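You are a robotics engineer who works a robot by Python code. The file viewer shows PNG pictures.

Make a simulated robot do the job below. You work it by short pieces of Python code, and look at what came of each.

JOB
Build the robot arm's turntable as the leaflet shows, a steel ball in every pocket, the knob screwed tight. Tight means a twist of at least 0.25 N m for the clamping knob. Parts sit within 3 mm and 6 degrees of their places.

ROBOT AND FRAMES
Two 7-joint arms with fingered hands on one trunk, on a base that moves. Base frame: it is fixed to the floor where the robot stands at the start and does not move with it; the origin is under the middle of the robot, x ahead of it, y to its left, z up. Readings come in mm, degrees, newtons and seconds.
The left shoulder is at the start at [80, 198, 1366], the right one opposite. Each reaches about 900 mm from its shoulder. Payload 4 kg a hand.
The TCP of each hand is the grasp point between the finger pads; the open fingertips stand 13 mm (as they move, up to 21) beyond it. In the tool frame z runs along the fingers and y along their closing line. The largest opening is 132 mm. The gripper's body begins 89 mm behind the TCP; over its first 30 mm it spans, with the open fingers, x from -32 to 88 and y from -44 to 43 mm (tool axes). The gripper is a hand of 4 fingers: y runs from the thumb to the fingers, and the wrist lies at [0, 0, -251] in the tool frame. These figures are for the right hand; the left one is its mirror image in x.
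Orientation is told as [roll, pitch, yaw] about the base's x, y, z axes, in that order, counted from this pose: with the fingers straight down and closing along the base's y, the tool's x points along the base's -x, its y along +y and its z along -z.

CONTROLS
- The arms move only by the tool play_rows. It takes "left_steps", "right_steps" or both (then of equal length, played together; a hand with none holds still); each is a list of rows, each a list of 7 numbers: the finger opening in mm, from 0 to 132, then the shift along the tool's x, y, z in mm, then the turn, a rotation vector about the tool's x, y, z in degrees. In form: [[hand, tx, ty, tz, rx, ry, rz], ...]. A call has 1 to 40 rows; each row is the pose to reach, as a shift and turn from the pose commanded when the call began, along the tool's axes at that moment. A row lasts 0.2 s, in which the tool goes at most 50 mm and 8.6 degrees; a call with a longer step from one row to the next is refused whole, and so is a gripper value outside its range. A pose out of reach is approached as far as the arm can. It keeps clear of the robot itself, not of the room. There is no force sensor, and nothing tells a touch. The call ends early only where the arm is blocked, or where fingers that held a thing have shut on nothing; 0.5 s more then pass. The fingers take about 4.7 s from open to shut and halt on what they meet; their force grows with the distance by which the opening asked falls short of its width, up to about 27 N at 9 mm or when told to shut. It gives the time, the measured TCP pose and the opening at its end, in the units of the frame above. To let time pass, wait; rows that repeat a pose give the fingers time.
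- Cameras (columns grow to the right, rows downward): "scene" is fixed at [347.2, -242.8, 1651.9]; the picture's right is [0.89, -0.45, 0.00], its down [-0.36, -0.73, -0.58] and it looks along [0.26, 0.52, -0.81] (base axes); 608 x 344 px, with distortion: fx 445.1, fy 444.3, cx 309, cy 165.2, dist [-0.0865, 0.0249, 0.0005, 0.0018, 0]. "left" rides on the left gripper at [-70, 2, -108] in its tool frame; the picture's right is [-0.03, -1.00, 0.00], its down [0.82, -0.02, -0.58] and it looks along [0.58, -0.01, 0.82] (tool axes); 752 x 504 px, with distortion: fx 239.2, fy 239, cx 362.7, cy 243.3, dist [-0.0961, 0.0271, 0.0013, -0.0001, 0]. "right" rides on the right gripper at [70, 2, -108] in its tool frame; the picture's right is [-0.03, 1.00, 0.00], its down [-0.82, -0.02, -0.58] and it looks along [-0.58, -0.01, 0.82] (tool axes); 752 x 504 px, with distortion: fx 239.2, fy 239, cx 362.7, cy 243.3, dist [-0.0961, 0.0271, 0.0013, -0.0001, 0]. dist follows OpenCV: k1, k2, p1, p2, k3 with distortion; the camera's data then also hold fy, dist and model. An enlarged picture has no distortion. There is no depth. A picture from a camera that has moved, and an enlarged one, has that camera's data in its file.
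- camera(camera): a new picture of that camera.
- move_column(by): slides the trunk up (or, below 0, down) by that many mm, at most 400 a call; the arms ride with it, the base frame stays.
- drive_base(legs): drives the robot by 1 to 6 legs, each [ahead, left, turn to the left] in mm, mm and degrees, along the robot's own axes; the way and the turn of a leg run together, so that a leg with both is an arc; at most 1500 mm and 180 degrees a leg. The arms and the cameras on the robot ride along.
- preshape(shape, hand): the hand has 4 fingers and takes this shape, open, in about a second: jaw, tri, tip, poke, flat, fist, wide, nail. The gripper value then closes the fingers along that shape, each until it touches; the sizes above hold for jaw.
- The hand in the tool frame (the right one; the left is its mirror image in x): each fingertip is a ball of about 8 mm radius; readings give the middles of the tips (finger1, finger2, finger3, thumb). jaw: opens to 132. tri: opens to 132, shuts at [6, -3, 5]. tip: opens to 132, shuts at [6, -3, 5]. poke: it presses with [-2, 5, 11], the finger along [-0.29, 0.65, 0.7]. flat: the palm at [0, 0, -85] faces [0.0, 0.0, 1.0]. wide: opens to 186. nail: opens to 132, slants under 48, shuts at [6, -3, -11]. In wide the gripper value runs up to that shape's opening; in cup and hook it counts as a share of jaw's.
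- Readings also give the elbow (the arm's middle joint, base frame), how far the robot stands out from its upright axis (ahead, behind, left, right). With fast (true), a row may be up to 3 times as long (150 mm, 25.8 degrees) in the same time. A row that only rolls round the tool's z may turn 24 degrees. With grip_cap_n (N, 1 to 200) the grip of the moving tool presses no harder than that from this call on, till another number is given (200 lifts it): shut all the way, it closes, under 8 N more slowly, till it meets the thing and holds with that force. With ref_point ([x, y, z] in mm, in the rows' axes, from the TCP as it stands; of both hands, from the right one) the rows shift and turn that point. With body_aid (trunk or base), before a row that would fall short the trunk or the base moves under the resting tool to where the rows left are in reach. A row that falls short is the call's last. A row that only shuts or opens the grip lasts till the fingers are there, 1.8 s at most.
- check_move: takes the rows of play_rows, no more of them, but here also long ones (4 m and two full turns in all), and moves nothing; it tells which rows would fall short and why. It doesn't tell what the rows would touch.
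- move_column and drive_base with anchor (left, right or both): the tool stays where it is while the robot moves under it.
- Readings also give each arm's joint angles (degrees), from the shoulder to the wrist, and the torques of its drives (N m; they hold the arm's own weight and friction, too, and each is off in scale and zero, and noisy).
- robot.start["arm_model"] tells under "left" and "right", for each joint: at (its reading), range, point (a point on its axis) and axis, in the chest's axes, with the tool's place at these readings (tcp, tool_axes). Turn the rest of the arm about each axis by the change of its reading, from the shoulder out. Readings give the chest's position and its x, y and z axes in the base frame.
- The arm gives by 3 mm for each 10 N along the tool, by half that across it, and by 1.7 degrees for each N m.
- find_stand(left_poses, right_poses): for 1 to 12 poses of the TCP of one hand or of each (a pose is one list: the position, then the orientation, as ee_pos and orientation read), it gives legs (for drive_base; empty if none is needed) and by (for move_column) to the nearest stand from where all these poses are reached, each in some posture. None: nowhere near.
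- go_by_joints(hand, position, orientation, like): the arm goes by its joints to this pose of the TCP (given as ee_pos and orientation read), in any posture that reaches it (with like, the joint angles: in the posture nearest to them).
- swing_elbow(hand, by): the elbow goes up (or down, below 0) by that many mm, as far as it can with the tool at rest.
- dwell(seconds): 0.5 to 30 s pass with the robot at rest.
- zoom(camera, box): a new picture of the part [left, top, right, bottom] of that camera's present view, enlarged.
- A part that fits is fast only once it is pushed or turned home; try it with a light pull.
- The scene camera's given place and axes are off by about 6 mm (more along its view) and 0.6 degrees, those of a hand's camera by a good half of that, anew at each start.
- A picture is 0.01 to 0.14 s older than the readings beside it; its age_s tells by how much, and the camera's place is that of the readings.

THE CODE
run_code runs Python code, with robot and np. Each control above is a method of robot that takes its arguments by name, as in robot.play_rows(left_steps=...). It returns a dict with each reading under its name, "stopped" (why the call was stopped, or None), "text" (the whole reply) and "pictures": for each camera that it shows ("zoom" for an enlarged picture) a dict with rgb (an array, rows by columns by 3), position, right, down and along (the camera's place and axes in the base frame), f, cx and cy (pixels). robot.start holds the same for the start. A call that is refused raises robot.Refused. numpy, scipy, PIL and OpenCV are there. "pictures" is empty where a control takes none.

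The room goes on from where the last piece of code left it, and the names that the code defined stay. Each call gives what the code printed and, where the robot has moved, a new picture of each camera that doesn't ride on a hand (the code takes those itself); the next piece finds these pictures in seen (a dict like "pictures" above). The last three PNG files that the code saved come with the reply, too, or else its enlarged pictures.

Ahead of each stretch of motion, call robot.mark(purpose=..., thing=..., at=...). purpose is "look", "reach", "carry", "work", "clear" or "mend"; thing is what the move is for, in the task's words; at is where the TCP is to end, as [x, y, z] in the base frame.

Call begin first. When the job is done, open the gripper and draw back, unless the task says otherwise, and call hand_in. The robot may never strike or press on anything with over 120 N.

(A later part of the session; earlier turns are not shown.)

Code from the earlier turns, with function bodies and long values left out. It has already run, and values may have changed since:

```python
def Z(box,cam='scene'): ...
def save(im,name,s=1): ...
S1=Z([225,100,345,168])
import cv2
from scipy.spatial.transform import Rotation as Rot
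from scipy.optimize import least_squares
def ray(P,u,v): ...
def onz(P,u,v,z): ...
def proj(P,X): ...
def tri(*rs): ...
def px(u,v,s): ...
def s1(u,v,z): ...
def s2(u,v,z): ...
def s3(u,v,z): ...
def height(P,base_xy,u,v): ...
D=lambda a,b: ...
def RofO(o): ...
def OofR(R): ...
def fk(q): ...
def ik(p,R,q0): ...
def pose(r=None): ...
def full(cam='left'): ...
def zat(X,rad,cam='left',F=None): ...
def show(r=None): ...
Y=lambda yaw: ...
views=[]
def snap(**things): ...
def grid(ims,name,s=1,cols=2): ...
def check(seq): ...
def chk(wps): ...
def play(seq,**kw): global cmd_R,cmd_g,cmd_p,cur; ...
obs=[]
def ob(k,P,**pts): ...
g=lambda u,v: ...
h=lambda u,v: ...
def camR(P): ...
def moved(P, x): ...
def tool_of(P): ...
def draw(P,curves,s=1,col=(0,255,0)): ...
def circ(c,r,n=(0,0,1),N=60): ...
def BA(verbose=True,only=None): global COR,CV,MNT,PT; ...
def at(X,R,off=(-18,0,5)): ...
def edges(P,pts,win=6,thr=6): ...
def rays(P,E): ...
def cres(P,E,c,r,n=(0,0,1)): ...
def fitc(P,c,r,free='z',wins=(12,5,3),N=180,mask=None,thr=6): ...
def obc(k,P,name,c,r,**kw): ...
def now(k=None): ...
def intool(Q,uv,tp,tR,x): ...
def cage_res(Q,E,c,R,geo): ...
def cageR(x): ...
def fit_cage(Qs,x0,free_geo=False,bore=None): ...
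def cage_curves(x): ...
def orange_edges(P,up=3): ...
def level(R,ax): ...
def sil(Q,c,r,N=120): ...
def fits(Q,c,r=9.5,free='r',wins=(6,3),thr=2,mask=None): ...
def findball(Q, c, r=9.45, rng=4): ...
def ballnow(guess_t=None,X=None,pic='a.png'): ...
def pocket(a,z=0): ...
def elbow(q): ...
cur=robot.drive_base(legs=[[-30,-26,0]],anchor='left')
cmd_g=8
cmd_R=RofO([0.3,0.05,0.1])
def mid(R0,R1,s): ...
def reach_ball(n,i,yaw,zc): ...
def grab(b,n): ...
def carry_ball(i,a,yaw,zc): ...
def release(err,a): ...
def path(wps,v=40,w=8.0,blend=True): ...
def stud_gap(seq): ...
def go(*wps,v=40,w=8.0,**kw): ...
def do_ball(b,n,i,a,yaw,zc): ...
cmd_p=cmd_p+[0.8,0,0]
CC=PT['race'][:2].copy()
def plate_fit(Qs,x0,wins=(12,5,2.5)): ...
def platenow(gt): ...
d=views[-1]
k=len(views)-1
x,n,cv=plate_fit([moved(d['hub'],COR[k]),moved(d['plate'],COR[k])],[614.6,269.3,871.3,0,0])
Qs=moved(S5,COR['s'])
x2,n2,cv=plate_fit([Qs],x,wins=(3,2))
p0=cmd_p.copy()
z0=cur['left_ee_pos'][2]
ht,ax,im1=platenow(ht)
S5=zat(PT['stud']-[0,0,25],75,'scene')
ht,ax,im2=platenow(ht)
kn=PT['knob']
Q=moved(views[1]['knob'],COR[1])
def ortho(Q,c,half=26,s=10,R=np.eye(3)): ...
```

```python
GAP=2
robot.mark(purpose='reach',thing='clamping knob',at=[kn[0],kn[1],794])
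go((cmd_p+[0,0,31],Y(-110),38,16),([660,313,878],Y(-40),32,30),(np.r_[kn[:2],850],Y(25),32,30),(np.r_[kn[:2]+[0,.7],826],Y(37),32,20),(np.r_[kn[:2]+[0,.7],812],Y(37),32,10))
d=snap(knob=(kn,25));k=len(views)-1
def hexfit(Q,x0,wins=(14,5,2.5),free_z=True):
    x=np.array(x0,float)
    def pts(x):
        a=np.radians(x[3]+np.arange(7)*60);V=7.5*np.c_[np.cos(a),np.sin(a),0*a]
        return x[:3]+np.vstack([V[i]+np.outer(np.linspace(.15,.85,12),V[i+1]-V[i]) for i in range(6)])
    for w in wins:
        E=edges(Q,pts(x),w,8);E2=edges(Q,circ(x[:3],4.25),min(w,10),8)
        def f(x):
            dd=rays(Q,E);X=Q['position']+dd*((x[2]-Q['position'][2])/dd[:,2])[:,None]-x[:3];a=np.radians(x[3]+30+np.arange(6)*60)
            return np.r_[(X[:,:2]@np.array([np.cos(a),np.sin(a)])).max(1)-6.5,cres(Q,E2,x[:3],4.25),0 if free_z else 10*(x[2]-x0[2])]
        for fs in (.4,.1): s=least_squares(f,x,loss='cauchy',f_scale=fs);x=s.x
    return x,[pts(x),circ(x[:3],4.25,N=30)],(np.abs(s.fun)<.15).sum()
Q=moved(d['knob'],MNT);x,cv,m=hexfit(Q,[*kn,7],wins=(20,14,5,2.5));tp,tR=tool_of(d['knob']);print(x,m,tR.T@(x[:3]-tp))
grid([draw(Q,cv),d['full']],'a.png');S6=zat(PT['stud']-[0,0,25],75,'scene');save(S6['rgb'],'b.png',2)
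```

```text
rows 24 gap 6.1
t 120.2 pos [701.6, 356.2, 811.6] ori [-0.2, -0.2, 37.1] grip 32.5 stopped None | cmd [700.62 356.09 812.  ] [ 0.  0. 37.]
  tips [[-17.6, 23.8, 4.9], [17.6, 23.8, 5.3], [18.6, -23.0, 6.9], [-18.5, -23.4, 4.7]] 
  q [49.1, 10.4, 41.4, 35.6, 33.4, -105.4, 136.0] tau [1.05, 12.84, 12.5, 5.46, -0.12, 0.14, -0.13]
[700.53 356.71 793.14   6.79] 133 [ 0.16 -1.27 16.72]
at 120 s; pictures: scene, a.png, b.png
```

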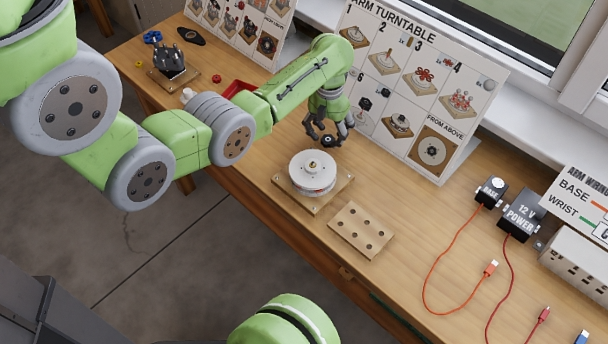

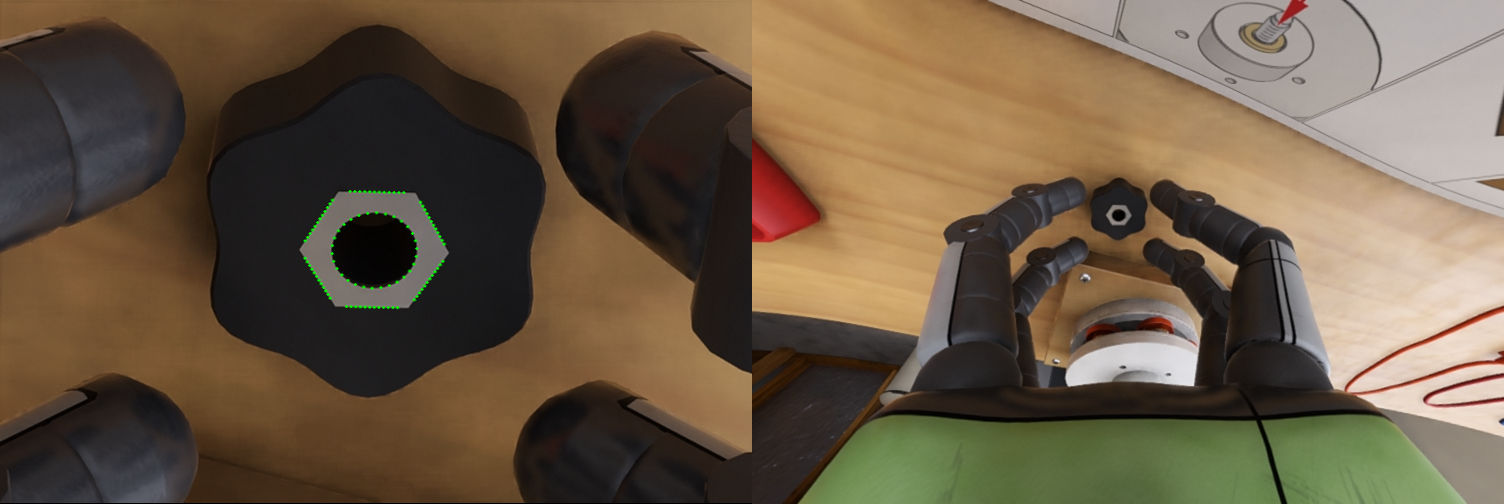

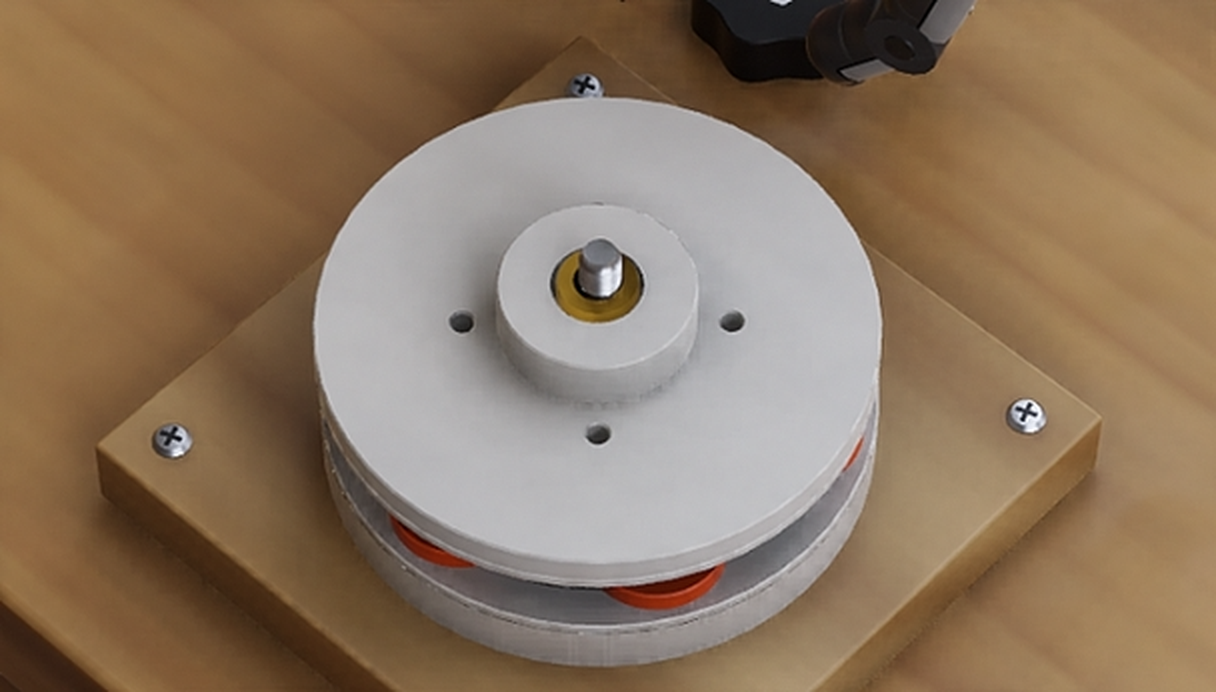

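```python
kt=tR.T@(x[:3]-tp);pg=cmd_p+cmd_R@(kt-[-0.4,0,0.7])
seq=path([(pg,cmd_R,32,7)]);play(seq+[(4,pg,cmd_R)],grip_cap_n=6);show()
def knobnow(gt,ang=None,wins=(20,12,5,2.5)):
    d=snap(knob=(cmd_p-[0,0,3],25));tp,tR=tool_of(d['knob']);Q=moved(d['knob'],MNT)
    yaw=OofR(tR)[2];x,cv,m=hexfit(Q,[*(tp+tR@gt),yaw+30 if ang is None else ang],wins)
    kt=tR.T@(x[:3]-tp);print('knob',x,m,'in tool',kt,'lag',round((x[3]-yaw)%60-30,1));return kt,x,draw(Q,cv)
kt,x,i1=knobnow([0,0,1]);ims=[i1]
if np.linalg.norm(kt-[0,0,1])<2.5:
    robot.mark(purpose='carry',thing='clamping knob',at=[CC[0],CC[1],871])
    GAP=-5;ph=at(np.r_[CC,855.6+16+3.5],Y(37),kt)+[0,0.8,0]
    go((cmd_p+[0,0,8],Y(37),4,7),(cmd_p+[-2,-2,58],Y(37),4,22),(ph+[36,36,6],Y(37),4,28),(ph+[0,0,5],Y(37),4,22),(ph,Y(37),4,6))
    kt,x,i2=knobnow(kt);d=views[-1];k=len(views)-1
    d['plate']=zat(np.r_[CC,833],62)
    for n in 'ACD': d[n]=zat(PT[n],8)
    ims+=[i2,d['plate'],d['A'],d['C'],d['D']]
    S5=zat(PT['stud'],30,'scene');save(S5['rgb'],'b.png',2)
grid(ims,'a.png')
```

```text
t 123.1 pos [699.7, 353.8, 794.5] ori [-0.1, -0.1, 37.0] grip 11.7 stopped None | cmd [700.94 354.75 795.98] [ 0.  0. 37.]
  tips [[-17.7, 12.2, 4.8], [18.2, 10.6, 4.3], [18.6, -11.1, 4.7], [-19.4, -12.9, 4.0]] 
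  q [48.9, 12.0, 38.4, 34.4, 31.8, -102.1, 134.6] tau [1.05, 12.08, 12.48, 5.34, -0.15, 0.1, -0.09]
knob [701.54 354.65 794.35  62.81] 133 in tool [-0.71 -0.55 -0.22] lag -4.1
rows 11 gap 9.9
t 125.7 pos [612.9, 268.1, 874.1] ori [0.0, -0.1, 37.0] grip 11.7 stopped None | cmd [613.72 269.89 874.88] [ 0.  0. 37.]
  tips [[-17.7, 12.2, 4.8], [18.2, 10.6, 4.3], [18.6, -11.1, 4.7], [-19.4, -12.9, 4.0]] 
  q [42.5, -24.9, 67.3, 58.1, 43.8, -125.0, 153.1] tau [1.58, 7.35, 12.61, 5.24, 0.05, -0.04, -0.08]
knob [614.81 269.25 873.71  62.92] 127 in tool [-0.66 -0.58 -0.09] lag -4.0
at 126 s; pictures: scene, b.png, a.png
```

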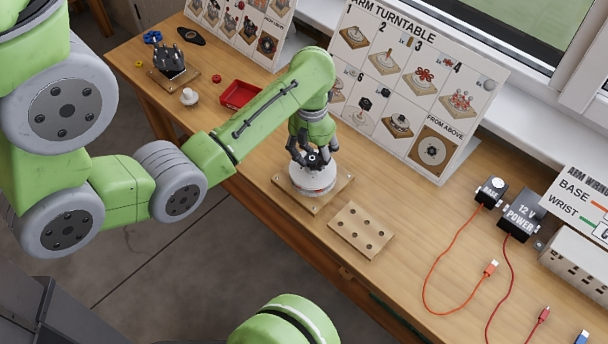

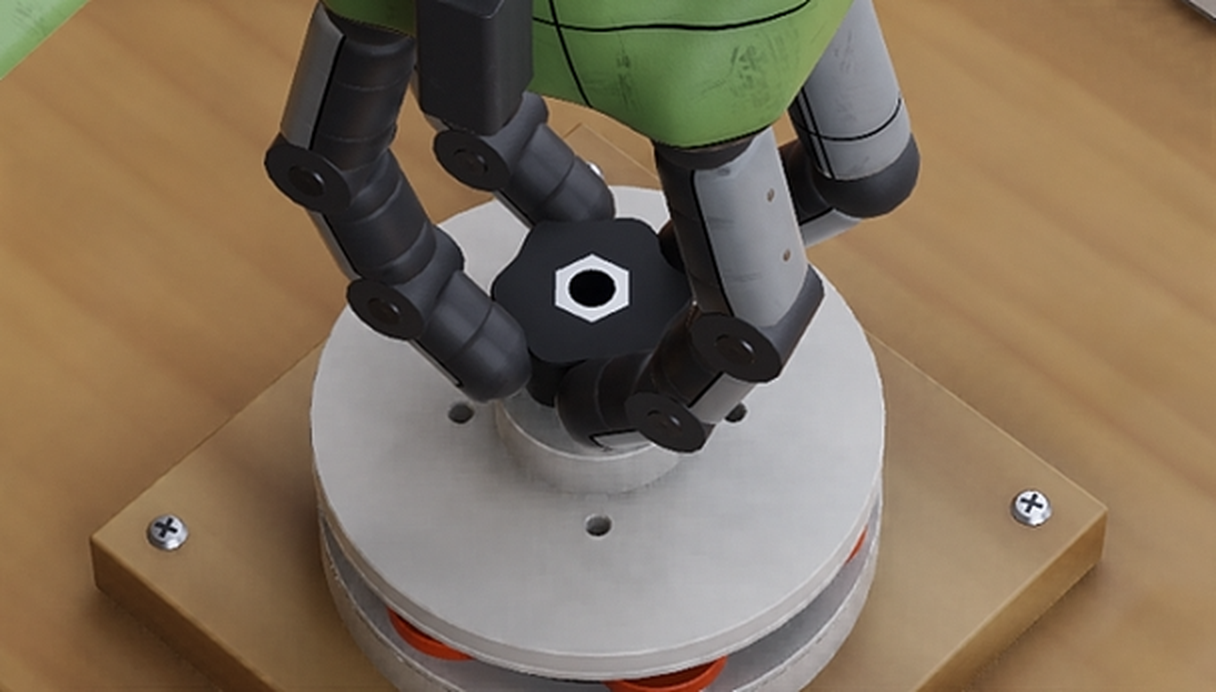

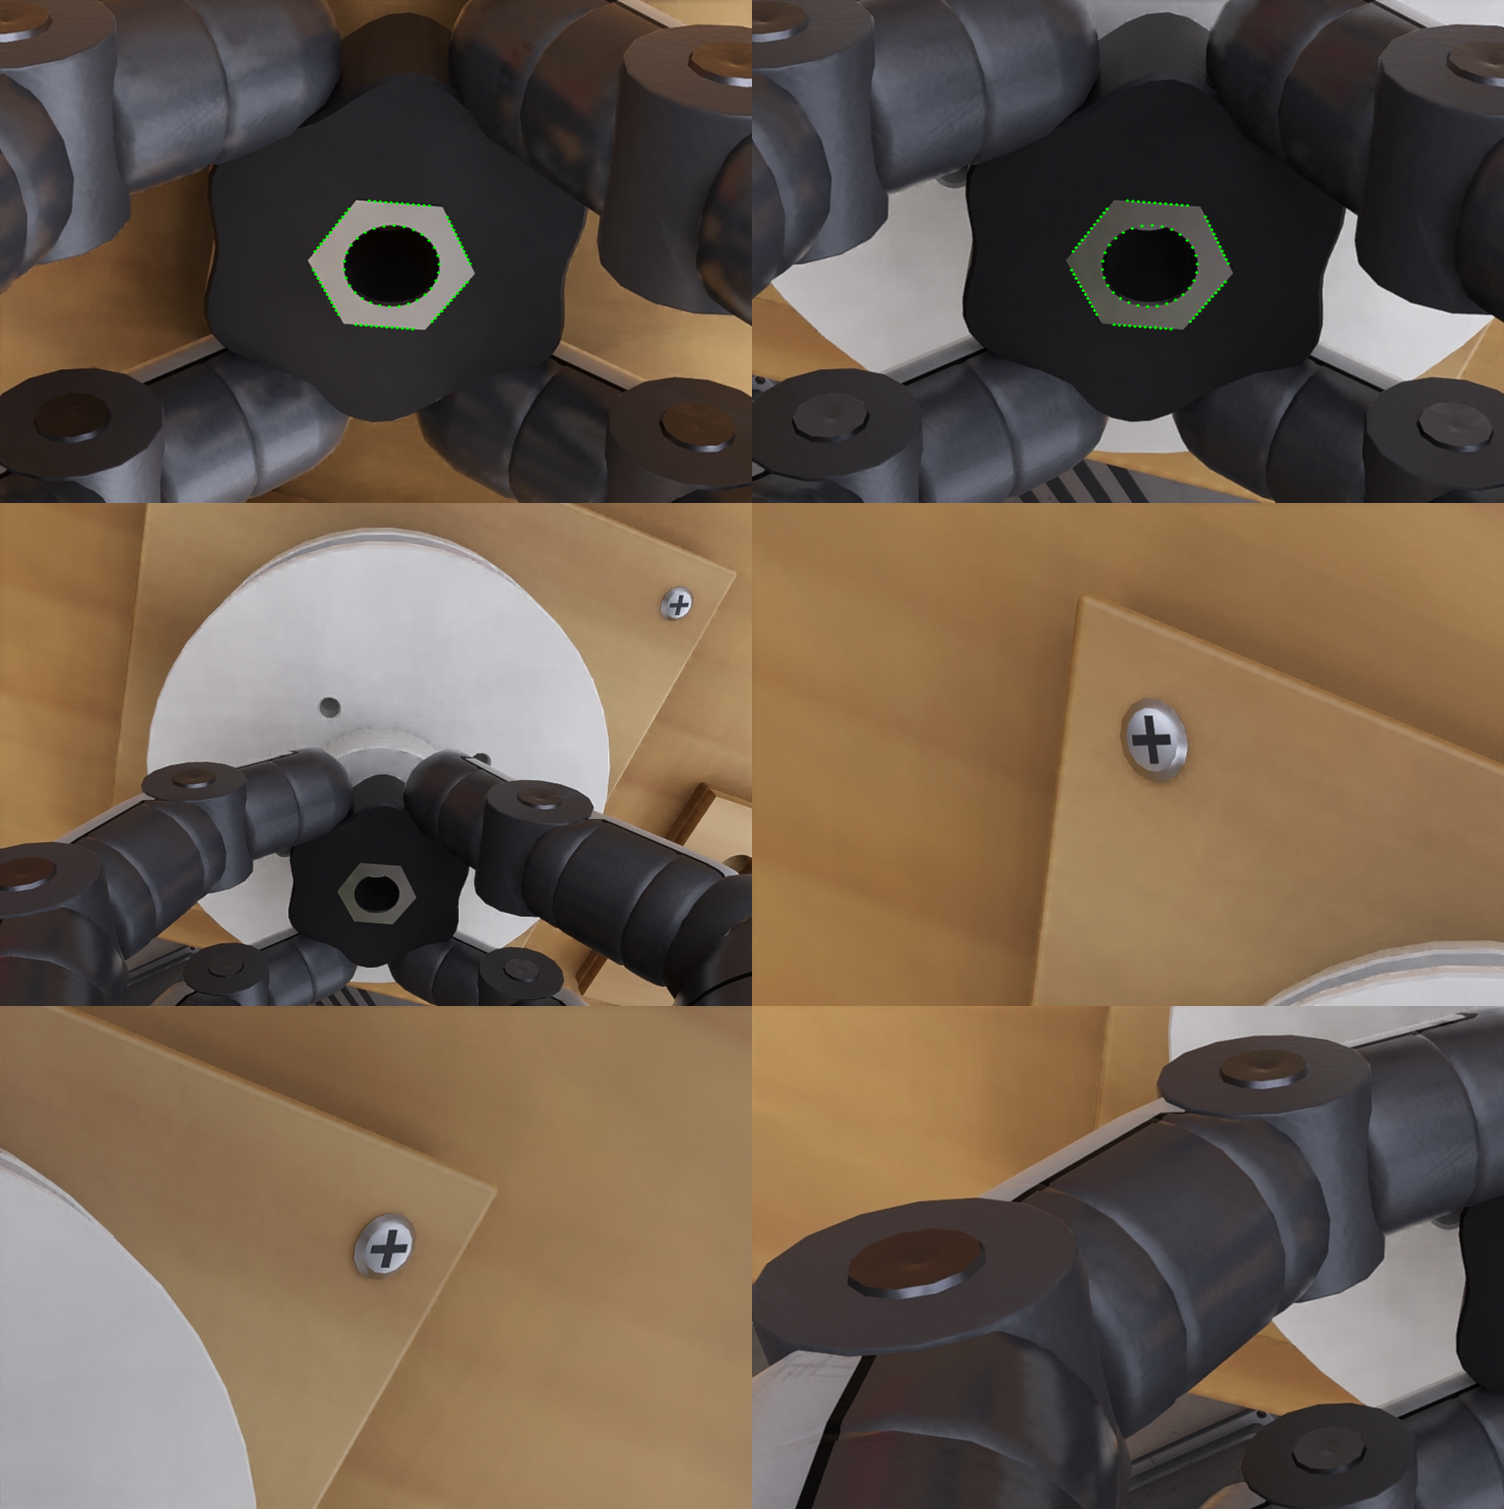

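```python
ob(k,d['A'],A=g(1151,740));ob(k,d['C'],C=(389,1249-1006));ob(k,d['plate'],ph1=g(329.5,707.5))
Q=moved(d['knob'],MNT);ob(k,d['knob'],held3=tuple(proj(Q,x[:3])))
Qs=moved(S5,COR['s']);xs,cv,m=hexfit(Qs,[*onz(Qs,*px(592,288,2),874),63],(3,2),False);print(xs,m);ob('s',S5,held3=tuple(proj(Qs,xs[:3])))
print(obc('s',S6,'ptop',np.r_[CC,833.5],53.85,wins=(3,2))[:2],obc(k,d['plate'],'ptop',np.r_[CC,833.5],53.85,wins=(4,2))[:2])
obs[:]=[o for o in obs if o[2]!='ph1']
BA(only=['race','stud','held3','ptop'])
tp,tR=now();h3=PT['held3'];kt=tR.T@(h3-tp);print(tp,kt)
Qh=moved(d['knob'],COR[k]);Qs=moved(S5,COR['s'])
th=np.linspace(0,2*np.pi,120,endpoint=False)
def kout(c,a): rr=16.85+1.35*np.cos(6*(th-np.radians(a+30)));return c+np.c_[rr*np.cos(th),rr*np.sin(th),0*th]
Q0=moved(views[k-2]['knob'],MNT)
grid([draw(Qh,[kout(h3,x[3]),kout(h3-[0,0,16],x[3])[::2]]),draw(Q0,[kout(np.array([700.53,356.71,793.14]),6.8),kout(np.array([700.53,356.71,777.14]),6.8)[::2]]),draw(Qs,[kout(h3,x[3])],4)[330:830,800:1550]],'a.png')
```

```text
[612.44 268.87 874.    62.41] 124
(array([613.85, 269.12, 833.5 ]), np.float64(53.89381109985293)) (array([615.47, 268.51, 833.5 ]), np.float64(53.98559021081653))
mount [-1.49  2.13  1.44  0.23  0.18  0.18] +- [0.24 0.5  0.67 0.08 0.07 0.07] rms 0.5222235553500696
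0 [-0.95 -0.51 -0.04  0.07 -0.04  0.05]
1 [-0.18 -0.1  -1.57 -0.04  0.02  0.03]
s [ 3.35  0.52 -0.51 -0.06 -0.05  0.32]
r [-0.22 -1.58 -2.59 -0.02  0.14 -0.01]
2 [-0.64 -0.24 -0.42 -0.05 -0.01  0.01]
3 [-0.83  0.22 -0.39 -0.08 -0.04  0.02]
5 [ 0.56 -0.99 -0.54 -0.07 -0.04 -0.06]
7 [ 0.18 -0.58 -0.43 -0.04 -0.03  0.05]
8 [ 0.82  0.39 -0.21 -0.04  0.02  0.  ]
13 [ 0.79  0.01 -0.03  0.01  0.05 -0.06]
16 [ 0.96 -0.22 -1.18 -0.1   0.03  0.02]
44 [-0.93  0.48 -0.78 -0.08 -0.01 -0.05]
28 [-0.8  -0.72 -1.04 -0.06 -0.05 -0.04]
47 [-0.82 -0.5  -0.97 -0.01 -0.04 -0.04]
53 [-0.78  0.27  1.02 -0.05 -0.05 -0.07]
race [614.83 268.87 811.07] [0.22 0.26 0.94]
stud [614.8  268.89 856.02] [0.21 0.26 0.86]
held3 [613.38 269.51 872.84] [0.28 0.29 0.88]
ptop [614.31 269.1  833.53] [0.28 0.3  0.92]
[612.68 269.47 873.  ] [-0.58 -0.39  0.15]
at 126 s; pictures: a.png
```

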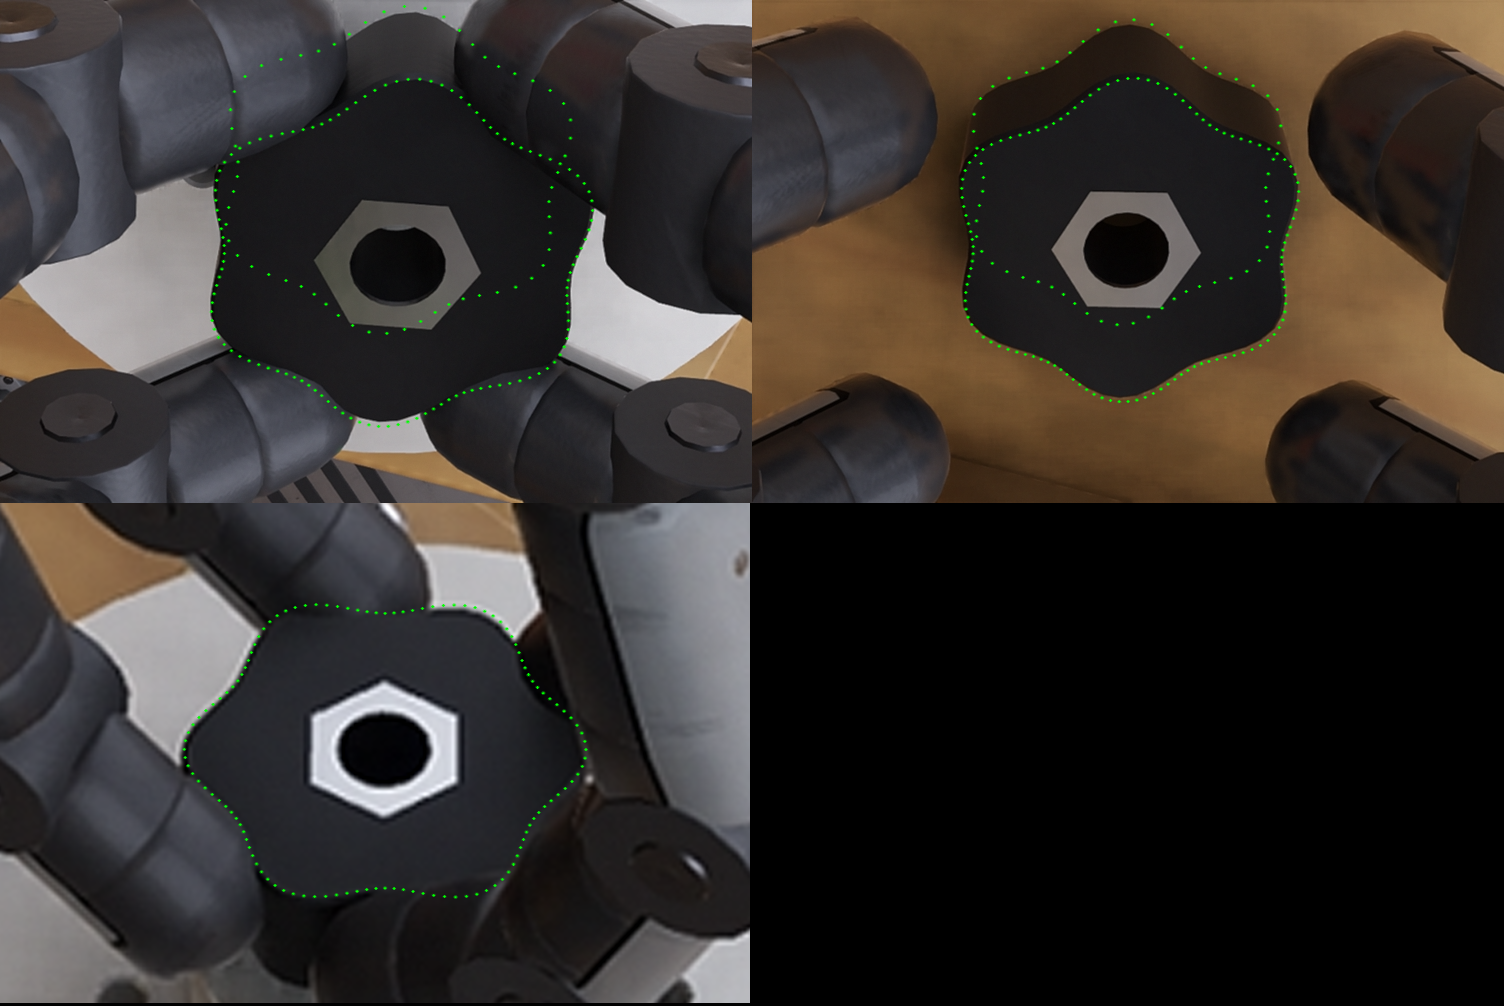

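```python
CC=PT['stud'][:2].copy();p0=cmd_p.copy()
play([(4,p0+dp,cmd_R) for dp in np.array([[1.4,-.6,0],[1.5,-.65,-1.5],[1.5,-.65,-3.5],[1.5,-.65,-5.5]])]);show()
def sceneknob(z0,ang):
    P=zat(PT['stud'],30,'scene');Q=moved(P,COR['s']);xs,cv,m=hexfit(Q,[*CC,z0,ang],(5,3,2),False)
    o,dd=ray(Q,*proj(Q,xs[:3]));X=height(Q,CC,*proj(Q,xs[:3]));print('scene: knob top',X,'angle',round(xs[3]%60,1),m);return X,draw(Q,cv,3)[200:703,520:1272]
kt,x,i1=knobnow(kt);X,i2=sceneknob(869,x[3]);grid([i1,i2],'a.png')
```

```text
t 126.7 pos [614.9, 268.2, 869.3] ori [0.0, -0.1, 37.0] grip 11.7 stopped None | cmd [615.22 269.24 869.38] [ 0.  0. 37.]
  tips [[-17.7, 12.2, 4.8], [18.2, 10.6, 4.3], [18.6, -11.1, 4.7], [-19.4, -12.9, 4.0]] 
  q [42.3, -24.2, 66.4, 57.5, 43.3, -124.0, 152.7] tau [1.05, 7.49, 12.94, 5.84, 0.1, 0.41, -0.07]
knob [615.23 271.21 868.72  63.03] 133 in tool [-0.91 -0.36 -0.39] lag -3.9
scene: knob top [614.97 268.8  868.64] angle 2.5 124
at 127 s; pictures: scene, a.png
```

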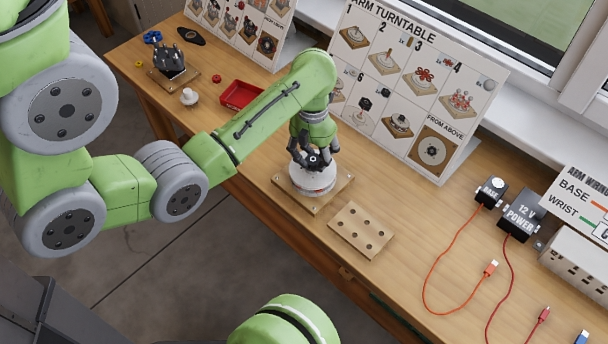

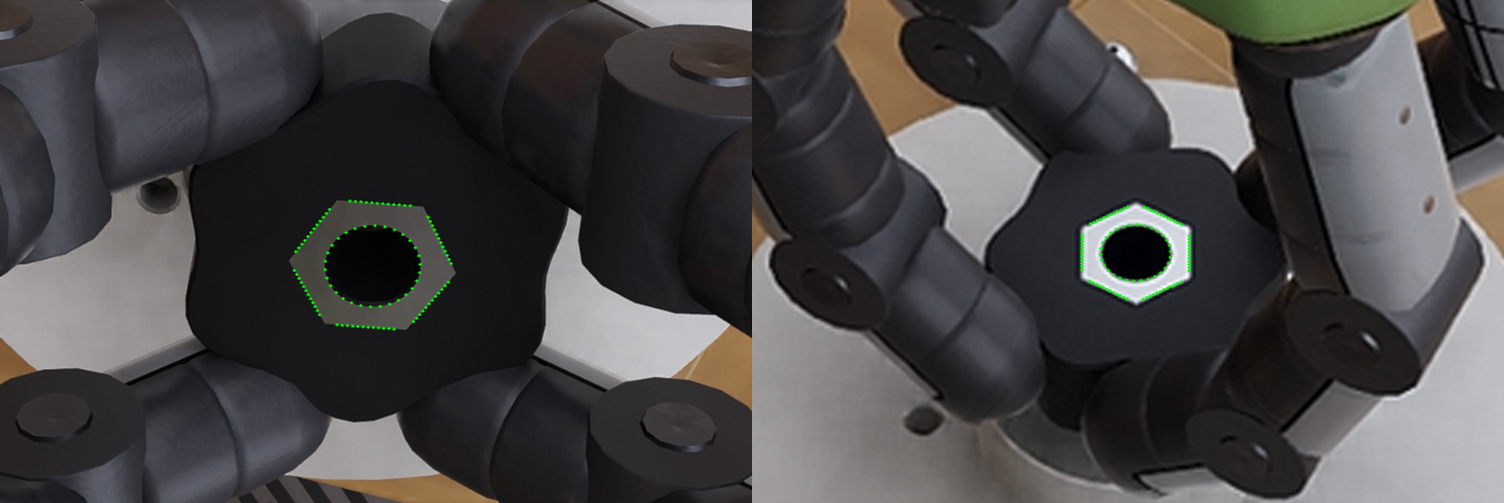

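```python
p0=cmd_p.copy()
play([(4,p0+dp,cmd_R) for dp in np.array([[0,0,-1.3],[0,0,-2.6]])]);show()
kt,x,i1=knobnow(kt);X,i2=sceneknob(867,x[3]);grid([i1,i2],'a.png')
```

```text
t 127.5 pos [613.5, 268.3, 867.8] ori [0.0, -0.1, 37.0] grip 11.8 stopped None | cmd [615.22 269.24 866.78] [ 0.  0. 37.]
  tips [[-17.7, 12.2, 4.8], [18.3, 11.2, 3.8], [18.6, -11.1, 4.7], [-18.7, -12.3, 3.9]] 
  q [42.3, -24.0, 66.0, 57.4, 43.0, -123.5, 152.4] tau [1.05, 7.95, 12.5, 5.57, 0.2, 0.74, -0.12]
knob [616.34 269.46 866.44  63.23] 133 in tool [-0.82 -0.04 -0.54] lag -3.7
scene: knob top [614.59 268.99 866.71] angle 2.8 130
at 128 s; pictures: scene, a.png
```

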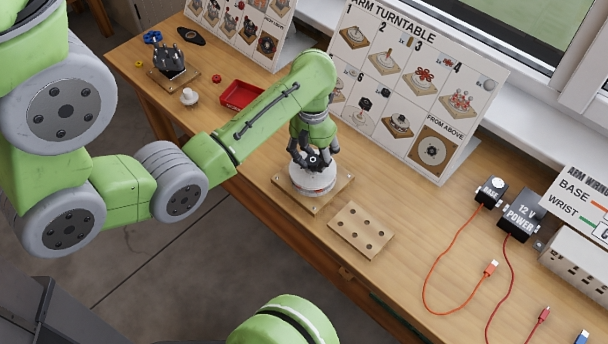

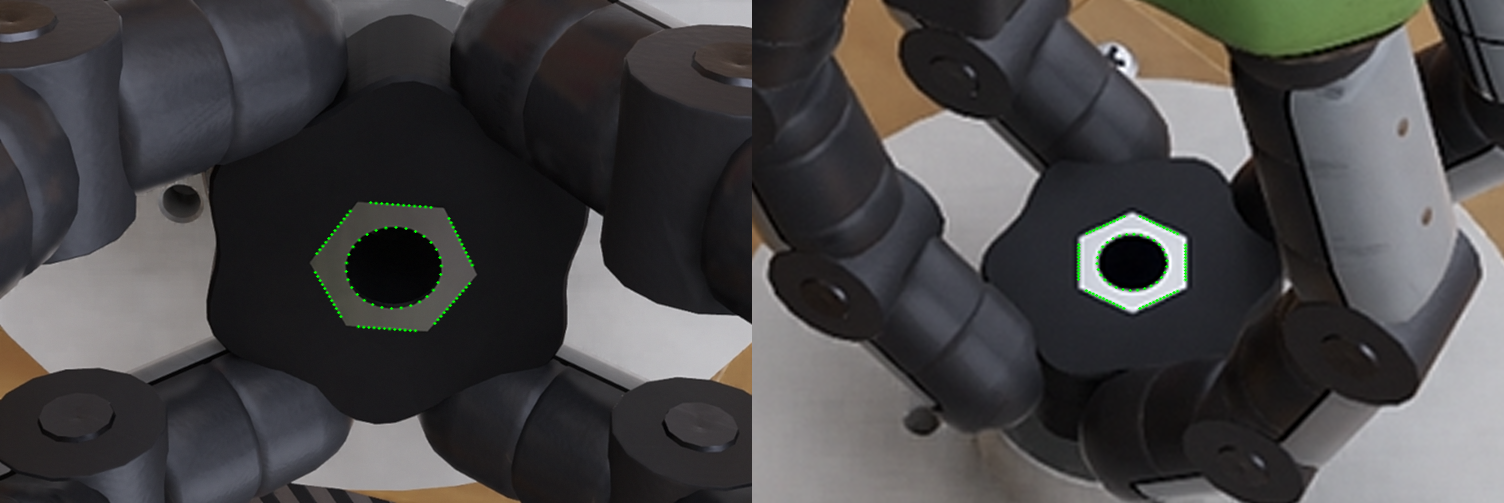

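```python
def jac(q):
    p,R=fk(q);J=np.zeros((6,7))
    for i in range(7):
        q2=np.array(q,float);q2[i]+=.01;p2,R2=fk(q2);J[:3,i]=(p2-p)/1000/np.radians(.01);J[3:,i]=Rot.from_matrix(R2@R.T).as_rotvec()/np.radians(.01)
    C=np.array(cur['chest axes']).T;return np.vstack([C@J[:3],C@J[3:]])
TAU0=np.array([1.15,7.35,12.6,5.45,-0.04,0.08,-0.10])
def force():
    J=jac(cur['left_joint angles'])[[0,1,2,5]];W=1/np.array([.3,.35,.25,.17,.07,.08,.02])
    F=np.linalg.lstsq(J.T*W[:,None],(np.array(cur['left_joint torques'])-TAU0)*W,rcond=None)[0];print('hand exerts F',F[:3],'Mz',round(F[3],3));return F
force()
p0=cmd_p.copy();s=cmd_R@[-0.1,0.8,0]
play([(4,p0+s+dp,cmd_R) for dp in np.array([[0,0,-1.2],[0,0,-2.4]])]);show();force()
kt,x,i1=knobnow(kt);X,i2=sceneknob(865.5,x[3]);grid([i1,i2],'a.png')
```

```text
hand exerts F [ 3.46  0.16 -2.52] Mz -0.019
t 128.1 pos [613.4, 268.4, 867.4] ori [-0.1, -0.2, 37.0] grip 11.7 stopped None | cmd [614.82 269.94 864.38] [ 0.  0. 37.]
  tips [[-17.7, 12.2, 4.8], [18.0, 9.6, 3.4], [18.6, -11.1, 4.7], [-18.7, -12.3, 3.9]] 
  q [42.4, -24.0, 65.9, 57.6, 42.9, -123.3, 152.2] tau [1.52, 6.37, 10.85, 4.57, -0.06, 0.54, -0.09]
hand exerts F [ 2.73  1.01 -5.71] Mz 0.012
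knob [613.41 269.53 867.29  63.18] 133 in tool [-0.78 -0.22 -0.88] lag -3.7
scene: knob top [614.6  268.99 866.7 ] angle 2.7 123
at 128 s; pictures: scene, a.png
```

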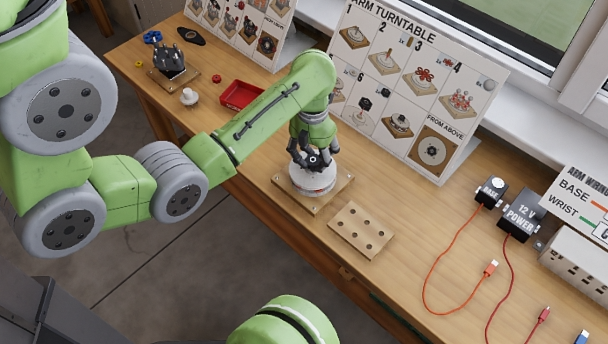

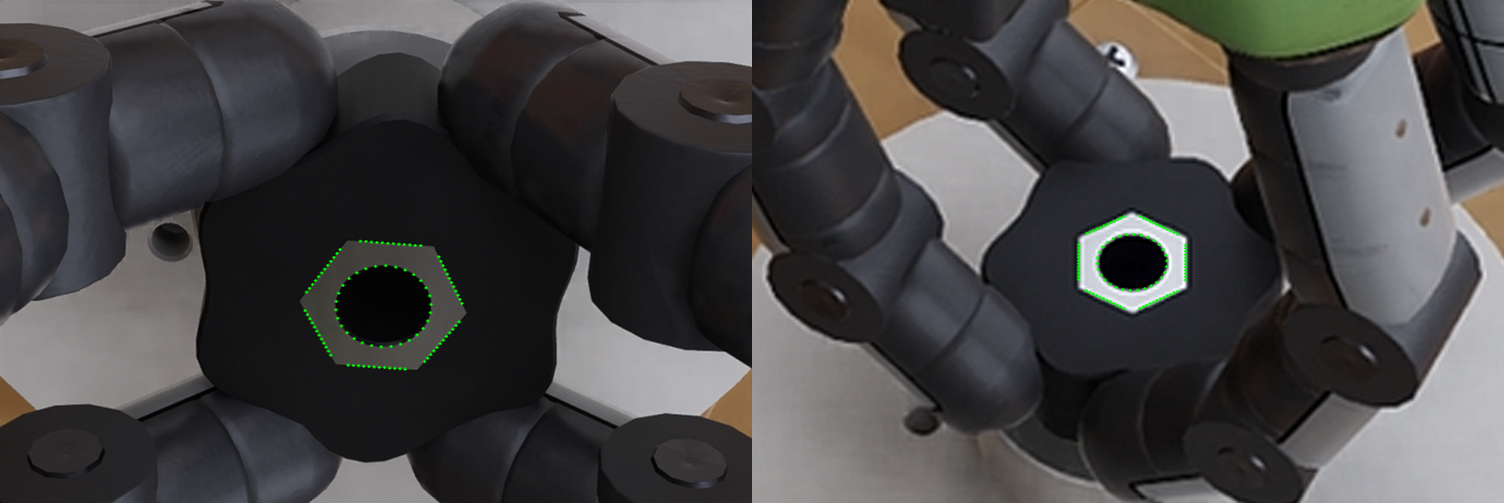

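```python
robot.mark(purpose='work',thing='clamping knob',at=[CC[0],CC[1],862])
yaw=37.
def turn_seq(deg,dz,g_,off=(0,0,0),step=21,shift=(0,0,0),p=None,y0=None):
    p=cmd_p if p is None else p;y0=yaw if y0 is None else y0
    n=max(1,int(np.ceil(abs(deg)/step))+ (1 if abs(deg)>step else 0));wts=np.ones(n)
    if n>2: wts[0]=wts[-1]=.5
    s=np.cumsum(wts)/wts.sum();c=p+Y(y0)@np.array(off,float)
    return [(g_,c+np.array(shift)*min(1,3*t)+[0,0,dz*t]-Y(y0+deg*t)@np.array(off,float),Y(y0+deg*t)) for t in s]
def turn(deg,dz,g_,**kw):
    global yaw
    cap=kw.pop('cap',None);play(turn_seq(deg,dz,g_,**kw),**({'grip_cap_n':cap} if cap else {}));yaw+=deg;show();return force()
turn(-120,-0.2,4,off=(-0.7,-0.3,0),shift=(-0.6,-0.2,0))
kt,x,i1=knobnow(kt);X,i2=sceneknob(866,x[3]);grid([i1,i2],'a.png')
```

```text
t 129.9 pos [615.6, 268.8, 866.4] ori [0.5, -0.1, -82.9] grip 11.5 stopped None | cmd [615.17 270.65 864.18] [  0.   0. -83.]
  tips [[-18.3, 10.4, 4.4], [18.0, 9.6, 3.4], [18.6, -11.1, 4.7], [-18.7, -12.3, 3.9]] 
  q [42.5, -18.6, 53.7, 69.0, 47.5, -130.3, 36.8] tau [1.05, 5.9, 9.38, 3.74, 0.04, 0.1, -0.14]
hand exerts F [ 0.52 -0.06 -6.43] Mz -0.042
knob [614.03 268.57 866.34 -54.71] 133 in tool [-0.88 -0.45 -1.03] lag -1.8
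scene: knob top [614.59 269.   866.27] angle 4.9 122
at 130 s; pictures: scene, a.png
```

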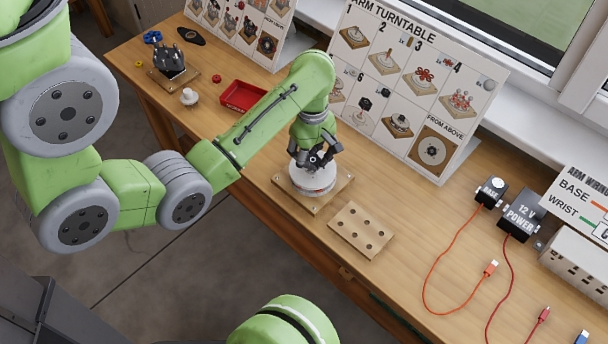

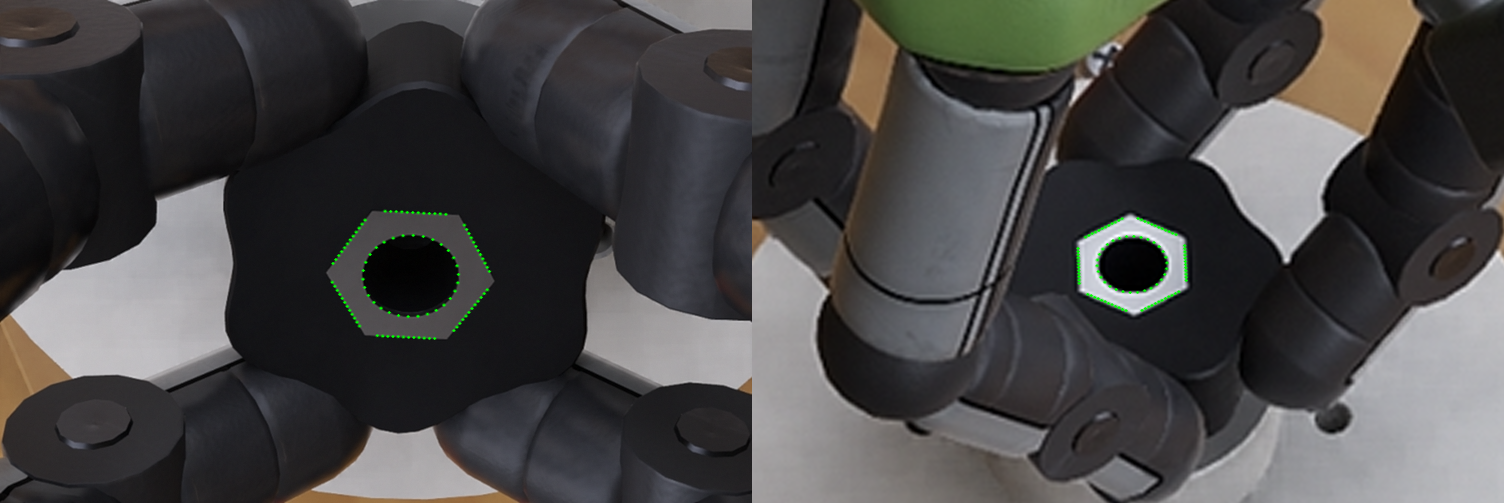

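```python
turn(-180,0,4,off=(-0.7,-0.3,0))
kt,x,i1=knobnow(kt);X,i2=sceneknob(865.6,x[3])
d=views[-1];d['plate']=zat(np.r_[CC,833],62)
grid([i1,i2,d['plate'],zat(PT['stud']-[0,0,25],75,'scene')],'a.png')
```

```text
Traceback (most recent call last):
  File "code75", line 1, in <module>
    turn(-180,0,4,off=(-0.7,-0.3,0))
    ~~~~^^^^^^^^^^^^^^^^^^^^^^^^^^^^
  File "code74", line 11, in turn
    cap=kw.pop('cap',None);play(turn_seq(deg,dz,g_,**kw),**({'grip_cap_n':cap} if cap else {}));yaw+=deg;show();return force()
                           ~~~~^^^^^^^^^^^^^^^^^^^^^^^^^^^^^^^^^^^^^^^^^^^^^^^^^^^^^^^^^^^^^^^^
  File "code17", line 7, in play
    if 'left hand would fall short' in c: raise RuntimeError(c['text'])
                                          ^^^^^^^^^^^^^^^^^^^^^^^^^^^^^
RuntimeError: left hand would fall short: row 10 (row 10: joint 3, 7 at its end (1 is at the shoulder); short by 2.0 mm and 29.0 degrees; another posture of the arm reaches the last pose; with body_aid the robot looks for a place from which the rows are in reach)
left fingertips at the last pose, as now bent (base frame): [[601.0, 285.0, 858.0], [607.0, 249.0, 859.0], [627.0, 252.0, 858.0], [624.0, 288.0, 859.0]]
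at 130 s; pictures: scene
```

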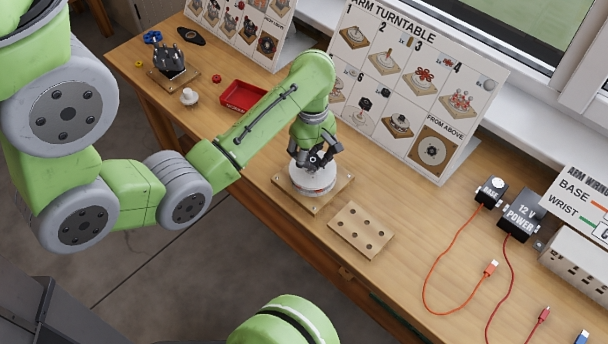

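```python
def mkrows(part):
    rows=[];prev=np.zeros(3)
    for g_,p,R in part:
        rv=Rot.from_matrix(cmd_R.T@R).as_rotvec(degrees=True);a=np.linalg.norm(rv)
        if a>1e-6: rv=min([rv*(1+k*360/a) for k in(-1,0,1)],key=lambda r:np.linalg.norm(r-prev))
        prev=rv;rows.append([float(g_),*map(float,cmd_R.T@(p-cmd_p)),*map(float,rv)])
    return rows
def play(seq,**kw):
    global cur,cmd_p,cmd_R,cmd_g
    for i in range(0,len(seq),40):
        part=seq[i:i+40];rows=mkrows(part)
        c=robot.check_move(left_steps=rows)
        if 'left hand would fall short' in c: raise RuntimeError(c['text'])
        cur=robot.play_rows(left_steps=rows,**kw)
        cmd_g,cmd_p,cmd_R=part[-1][0],np.array(part[-1][1],float),part[-1][2]
        extra={k:cur[k] for k in cur if k not in robot.start and 'allow a turn' not in k}
        if extra: print('EXTRA',extra)
        if cur['stopped'] or any('out of reach' in k for k in cur):
            cmd_p,cmd_R=pose();raise RuntimeError(cur['text'])
    return cur
turn(-180,0,4,off=(-0.7,-0.3,0))
kt,x,i1=knobnow(kt);X,i2=sceneknob(865.6,x[3])
d=views[-1];d['plate']=zat(np.r_[CC,833],62)
grid([i1,i2,d['plate'],zat(PT['stud']-[0,0,25],75,'scene')],'a.png')
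```

```text
t 132.4 pos [613.5, 269.0, 864.9] ori [0.0, 0.4, 96.9] grip 10.5 stopped None | cmd [614.75 269.19 864.18] [ 0.  0. 97.]
  tips [[-18.6, 11.0, 4.9], [18.0, 9.6, 3.4], [18.6, -11.1, 4.7], [-18.2, -11.8, 3.6]] 
  q [42.4, -7.1, 30.2, 86.6, 55.5, -141.6, -135.4] tau [0.88, 7.22, 9.92, 4.97, 0.13, 0.41, -0.14]
hand exerts F [ 1.93 -0.12 -4.75] Mz -0.04
knob [614.51 270.01 865.91 124.82] 133 in tool [-0.89 -0.09 -0.8 ] lag -2.1
scene: knob top [614.59 269.   865.66] angle 4.9 131
at 132 s; pictures: scene, a.png
```

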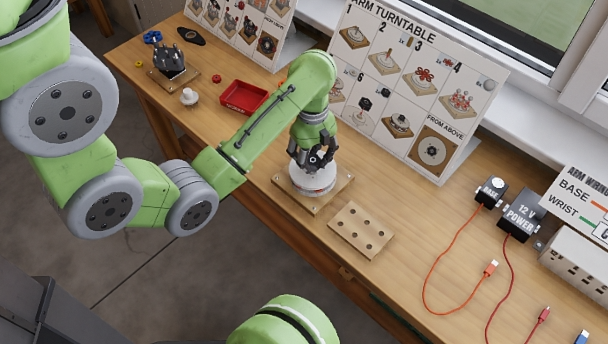

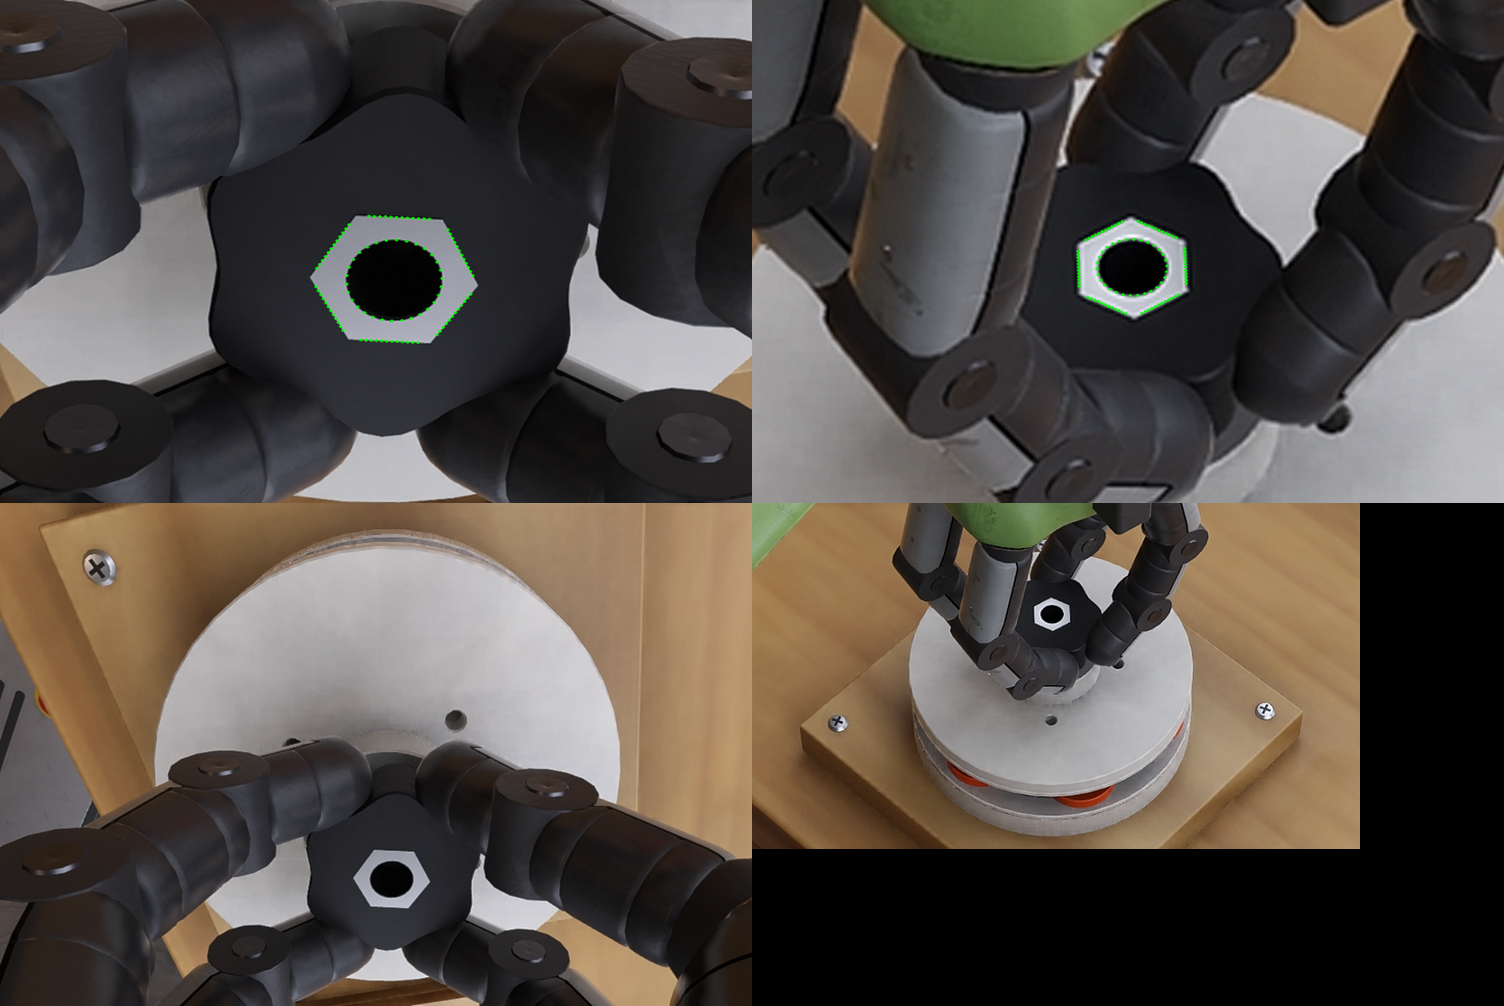

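```python
OFF=np.array([-0.7,-0.3,0]);KC=np.array([614.7,269.9])
def regrip(ztop,newyaw=37.,cap=6,dz=1.3):
    global yaw
    play([(35,cmd_p,cmd_R)]);tips=np.array(cur['left_fingertips']);print('open',tips[:,1])
    assert np.abs(tips[:,1]).min()>22
    c=cmd_p+cmd_R@OFF
    seq=turn_seq(newyaw-yaw,0,35,off=OFF,shift=np.r_[KC-c[:2],ztop+dz-c[2]],step=23)
    play(seq);yaw=newyaw
    kt,x,i1=knobnow([-.7,-.3,dz]);lag=(x[3]-yaw)%60-30
    assert abs(lag)<12 and np.linalg.norm(kt-[-.7,-.3,dz])<2.5
    play([(4,cmd_p,cmd_R)],grip_cap_n=cap);show();force();return i1
i0=regrip(X[2])
turn(-300,-1.3,4,off=OFF)
kt,x,i1=knobnow([-.7,-.3,1]);X,i2=sceneknob(X[2]-1,x[3]);grid([i0,i1,i2],'a.png')
```

```text
open [ 26.4  25.8 -26.1 -26.2]
knob [616.59 268.7  865.52  65.12] 133 in tool [-1.32 -0.5   0.35] lag -1.8
t 139.0 pos [612.7, 269.7, 864.8] ori [-0.3, 0.2, 36.5] grip 11.5 stopped None | cmd [613.96 269.72 866.96] [ 0.  0. 37.]
  tips [[-18.0, 12.1, 3.7], [17.9, 9.7, 3.6], [18.0, -12.5, 4.8], [-19.0, -12.9, 5.5]] 
  q [42.6, -24.7, 67.6, 56.4, 43.3, -123.5, 151.9] tau [1.31, 6.94, 12.49, 5.53, -0.16, -0.06, -0.1]
hand exerts F [-0.67  0.26  0.32] Mz 0.0
t 142.6 pos [615.3, 267.4, 864.4] ori [-0.1, 0.3, 96.5] grip 9.2 stopped None | cmd [614.49 269.17 865.66] [ 0.  0. 97.]
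  tips [[-17.0, 12.8, 6.1], [17.5, 8.9, 5.1], [17.5, -10.8, 5.0], [-19.0, -12.2, 4.9]] 
  q [42.5, -6.7, 29.1, 87.6, 55.8, -141.9, -135.6] tau [2.33, 8.1, 11.11, 5.61, -0.46, -0.02, -0.15]
hand exerts F [ 1.5   2.55 -2.57] Mz -0.048
knob [614.82 269.31 864.67 128.47] 133 in tool [-1.17 -0.11 -0.79] lag 2.0
scene: knob top [614.59 268.99 864.64] angle 8.9 131
at 143 s; pictures: scene, a.png
```

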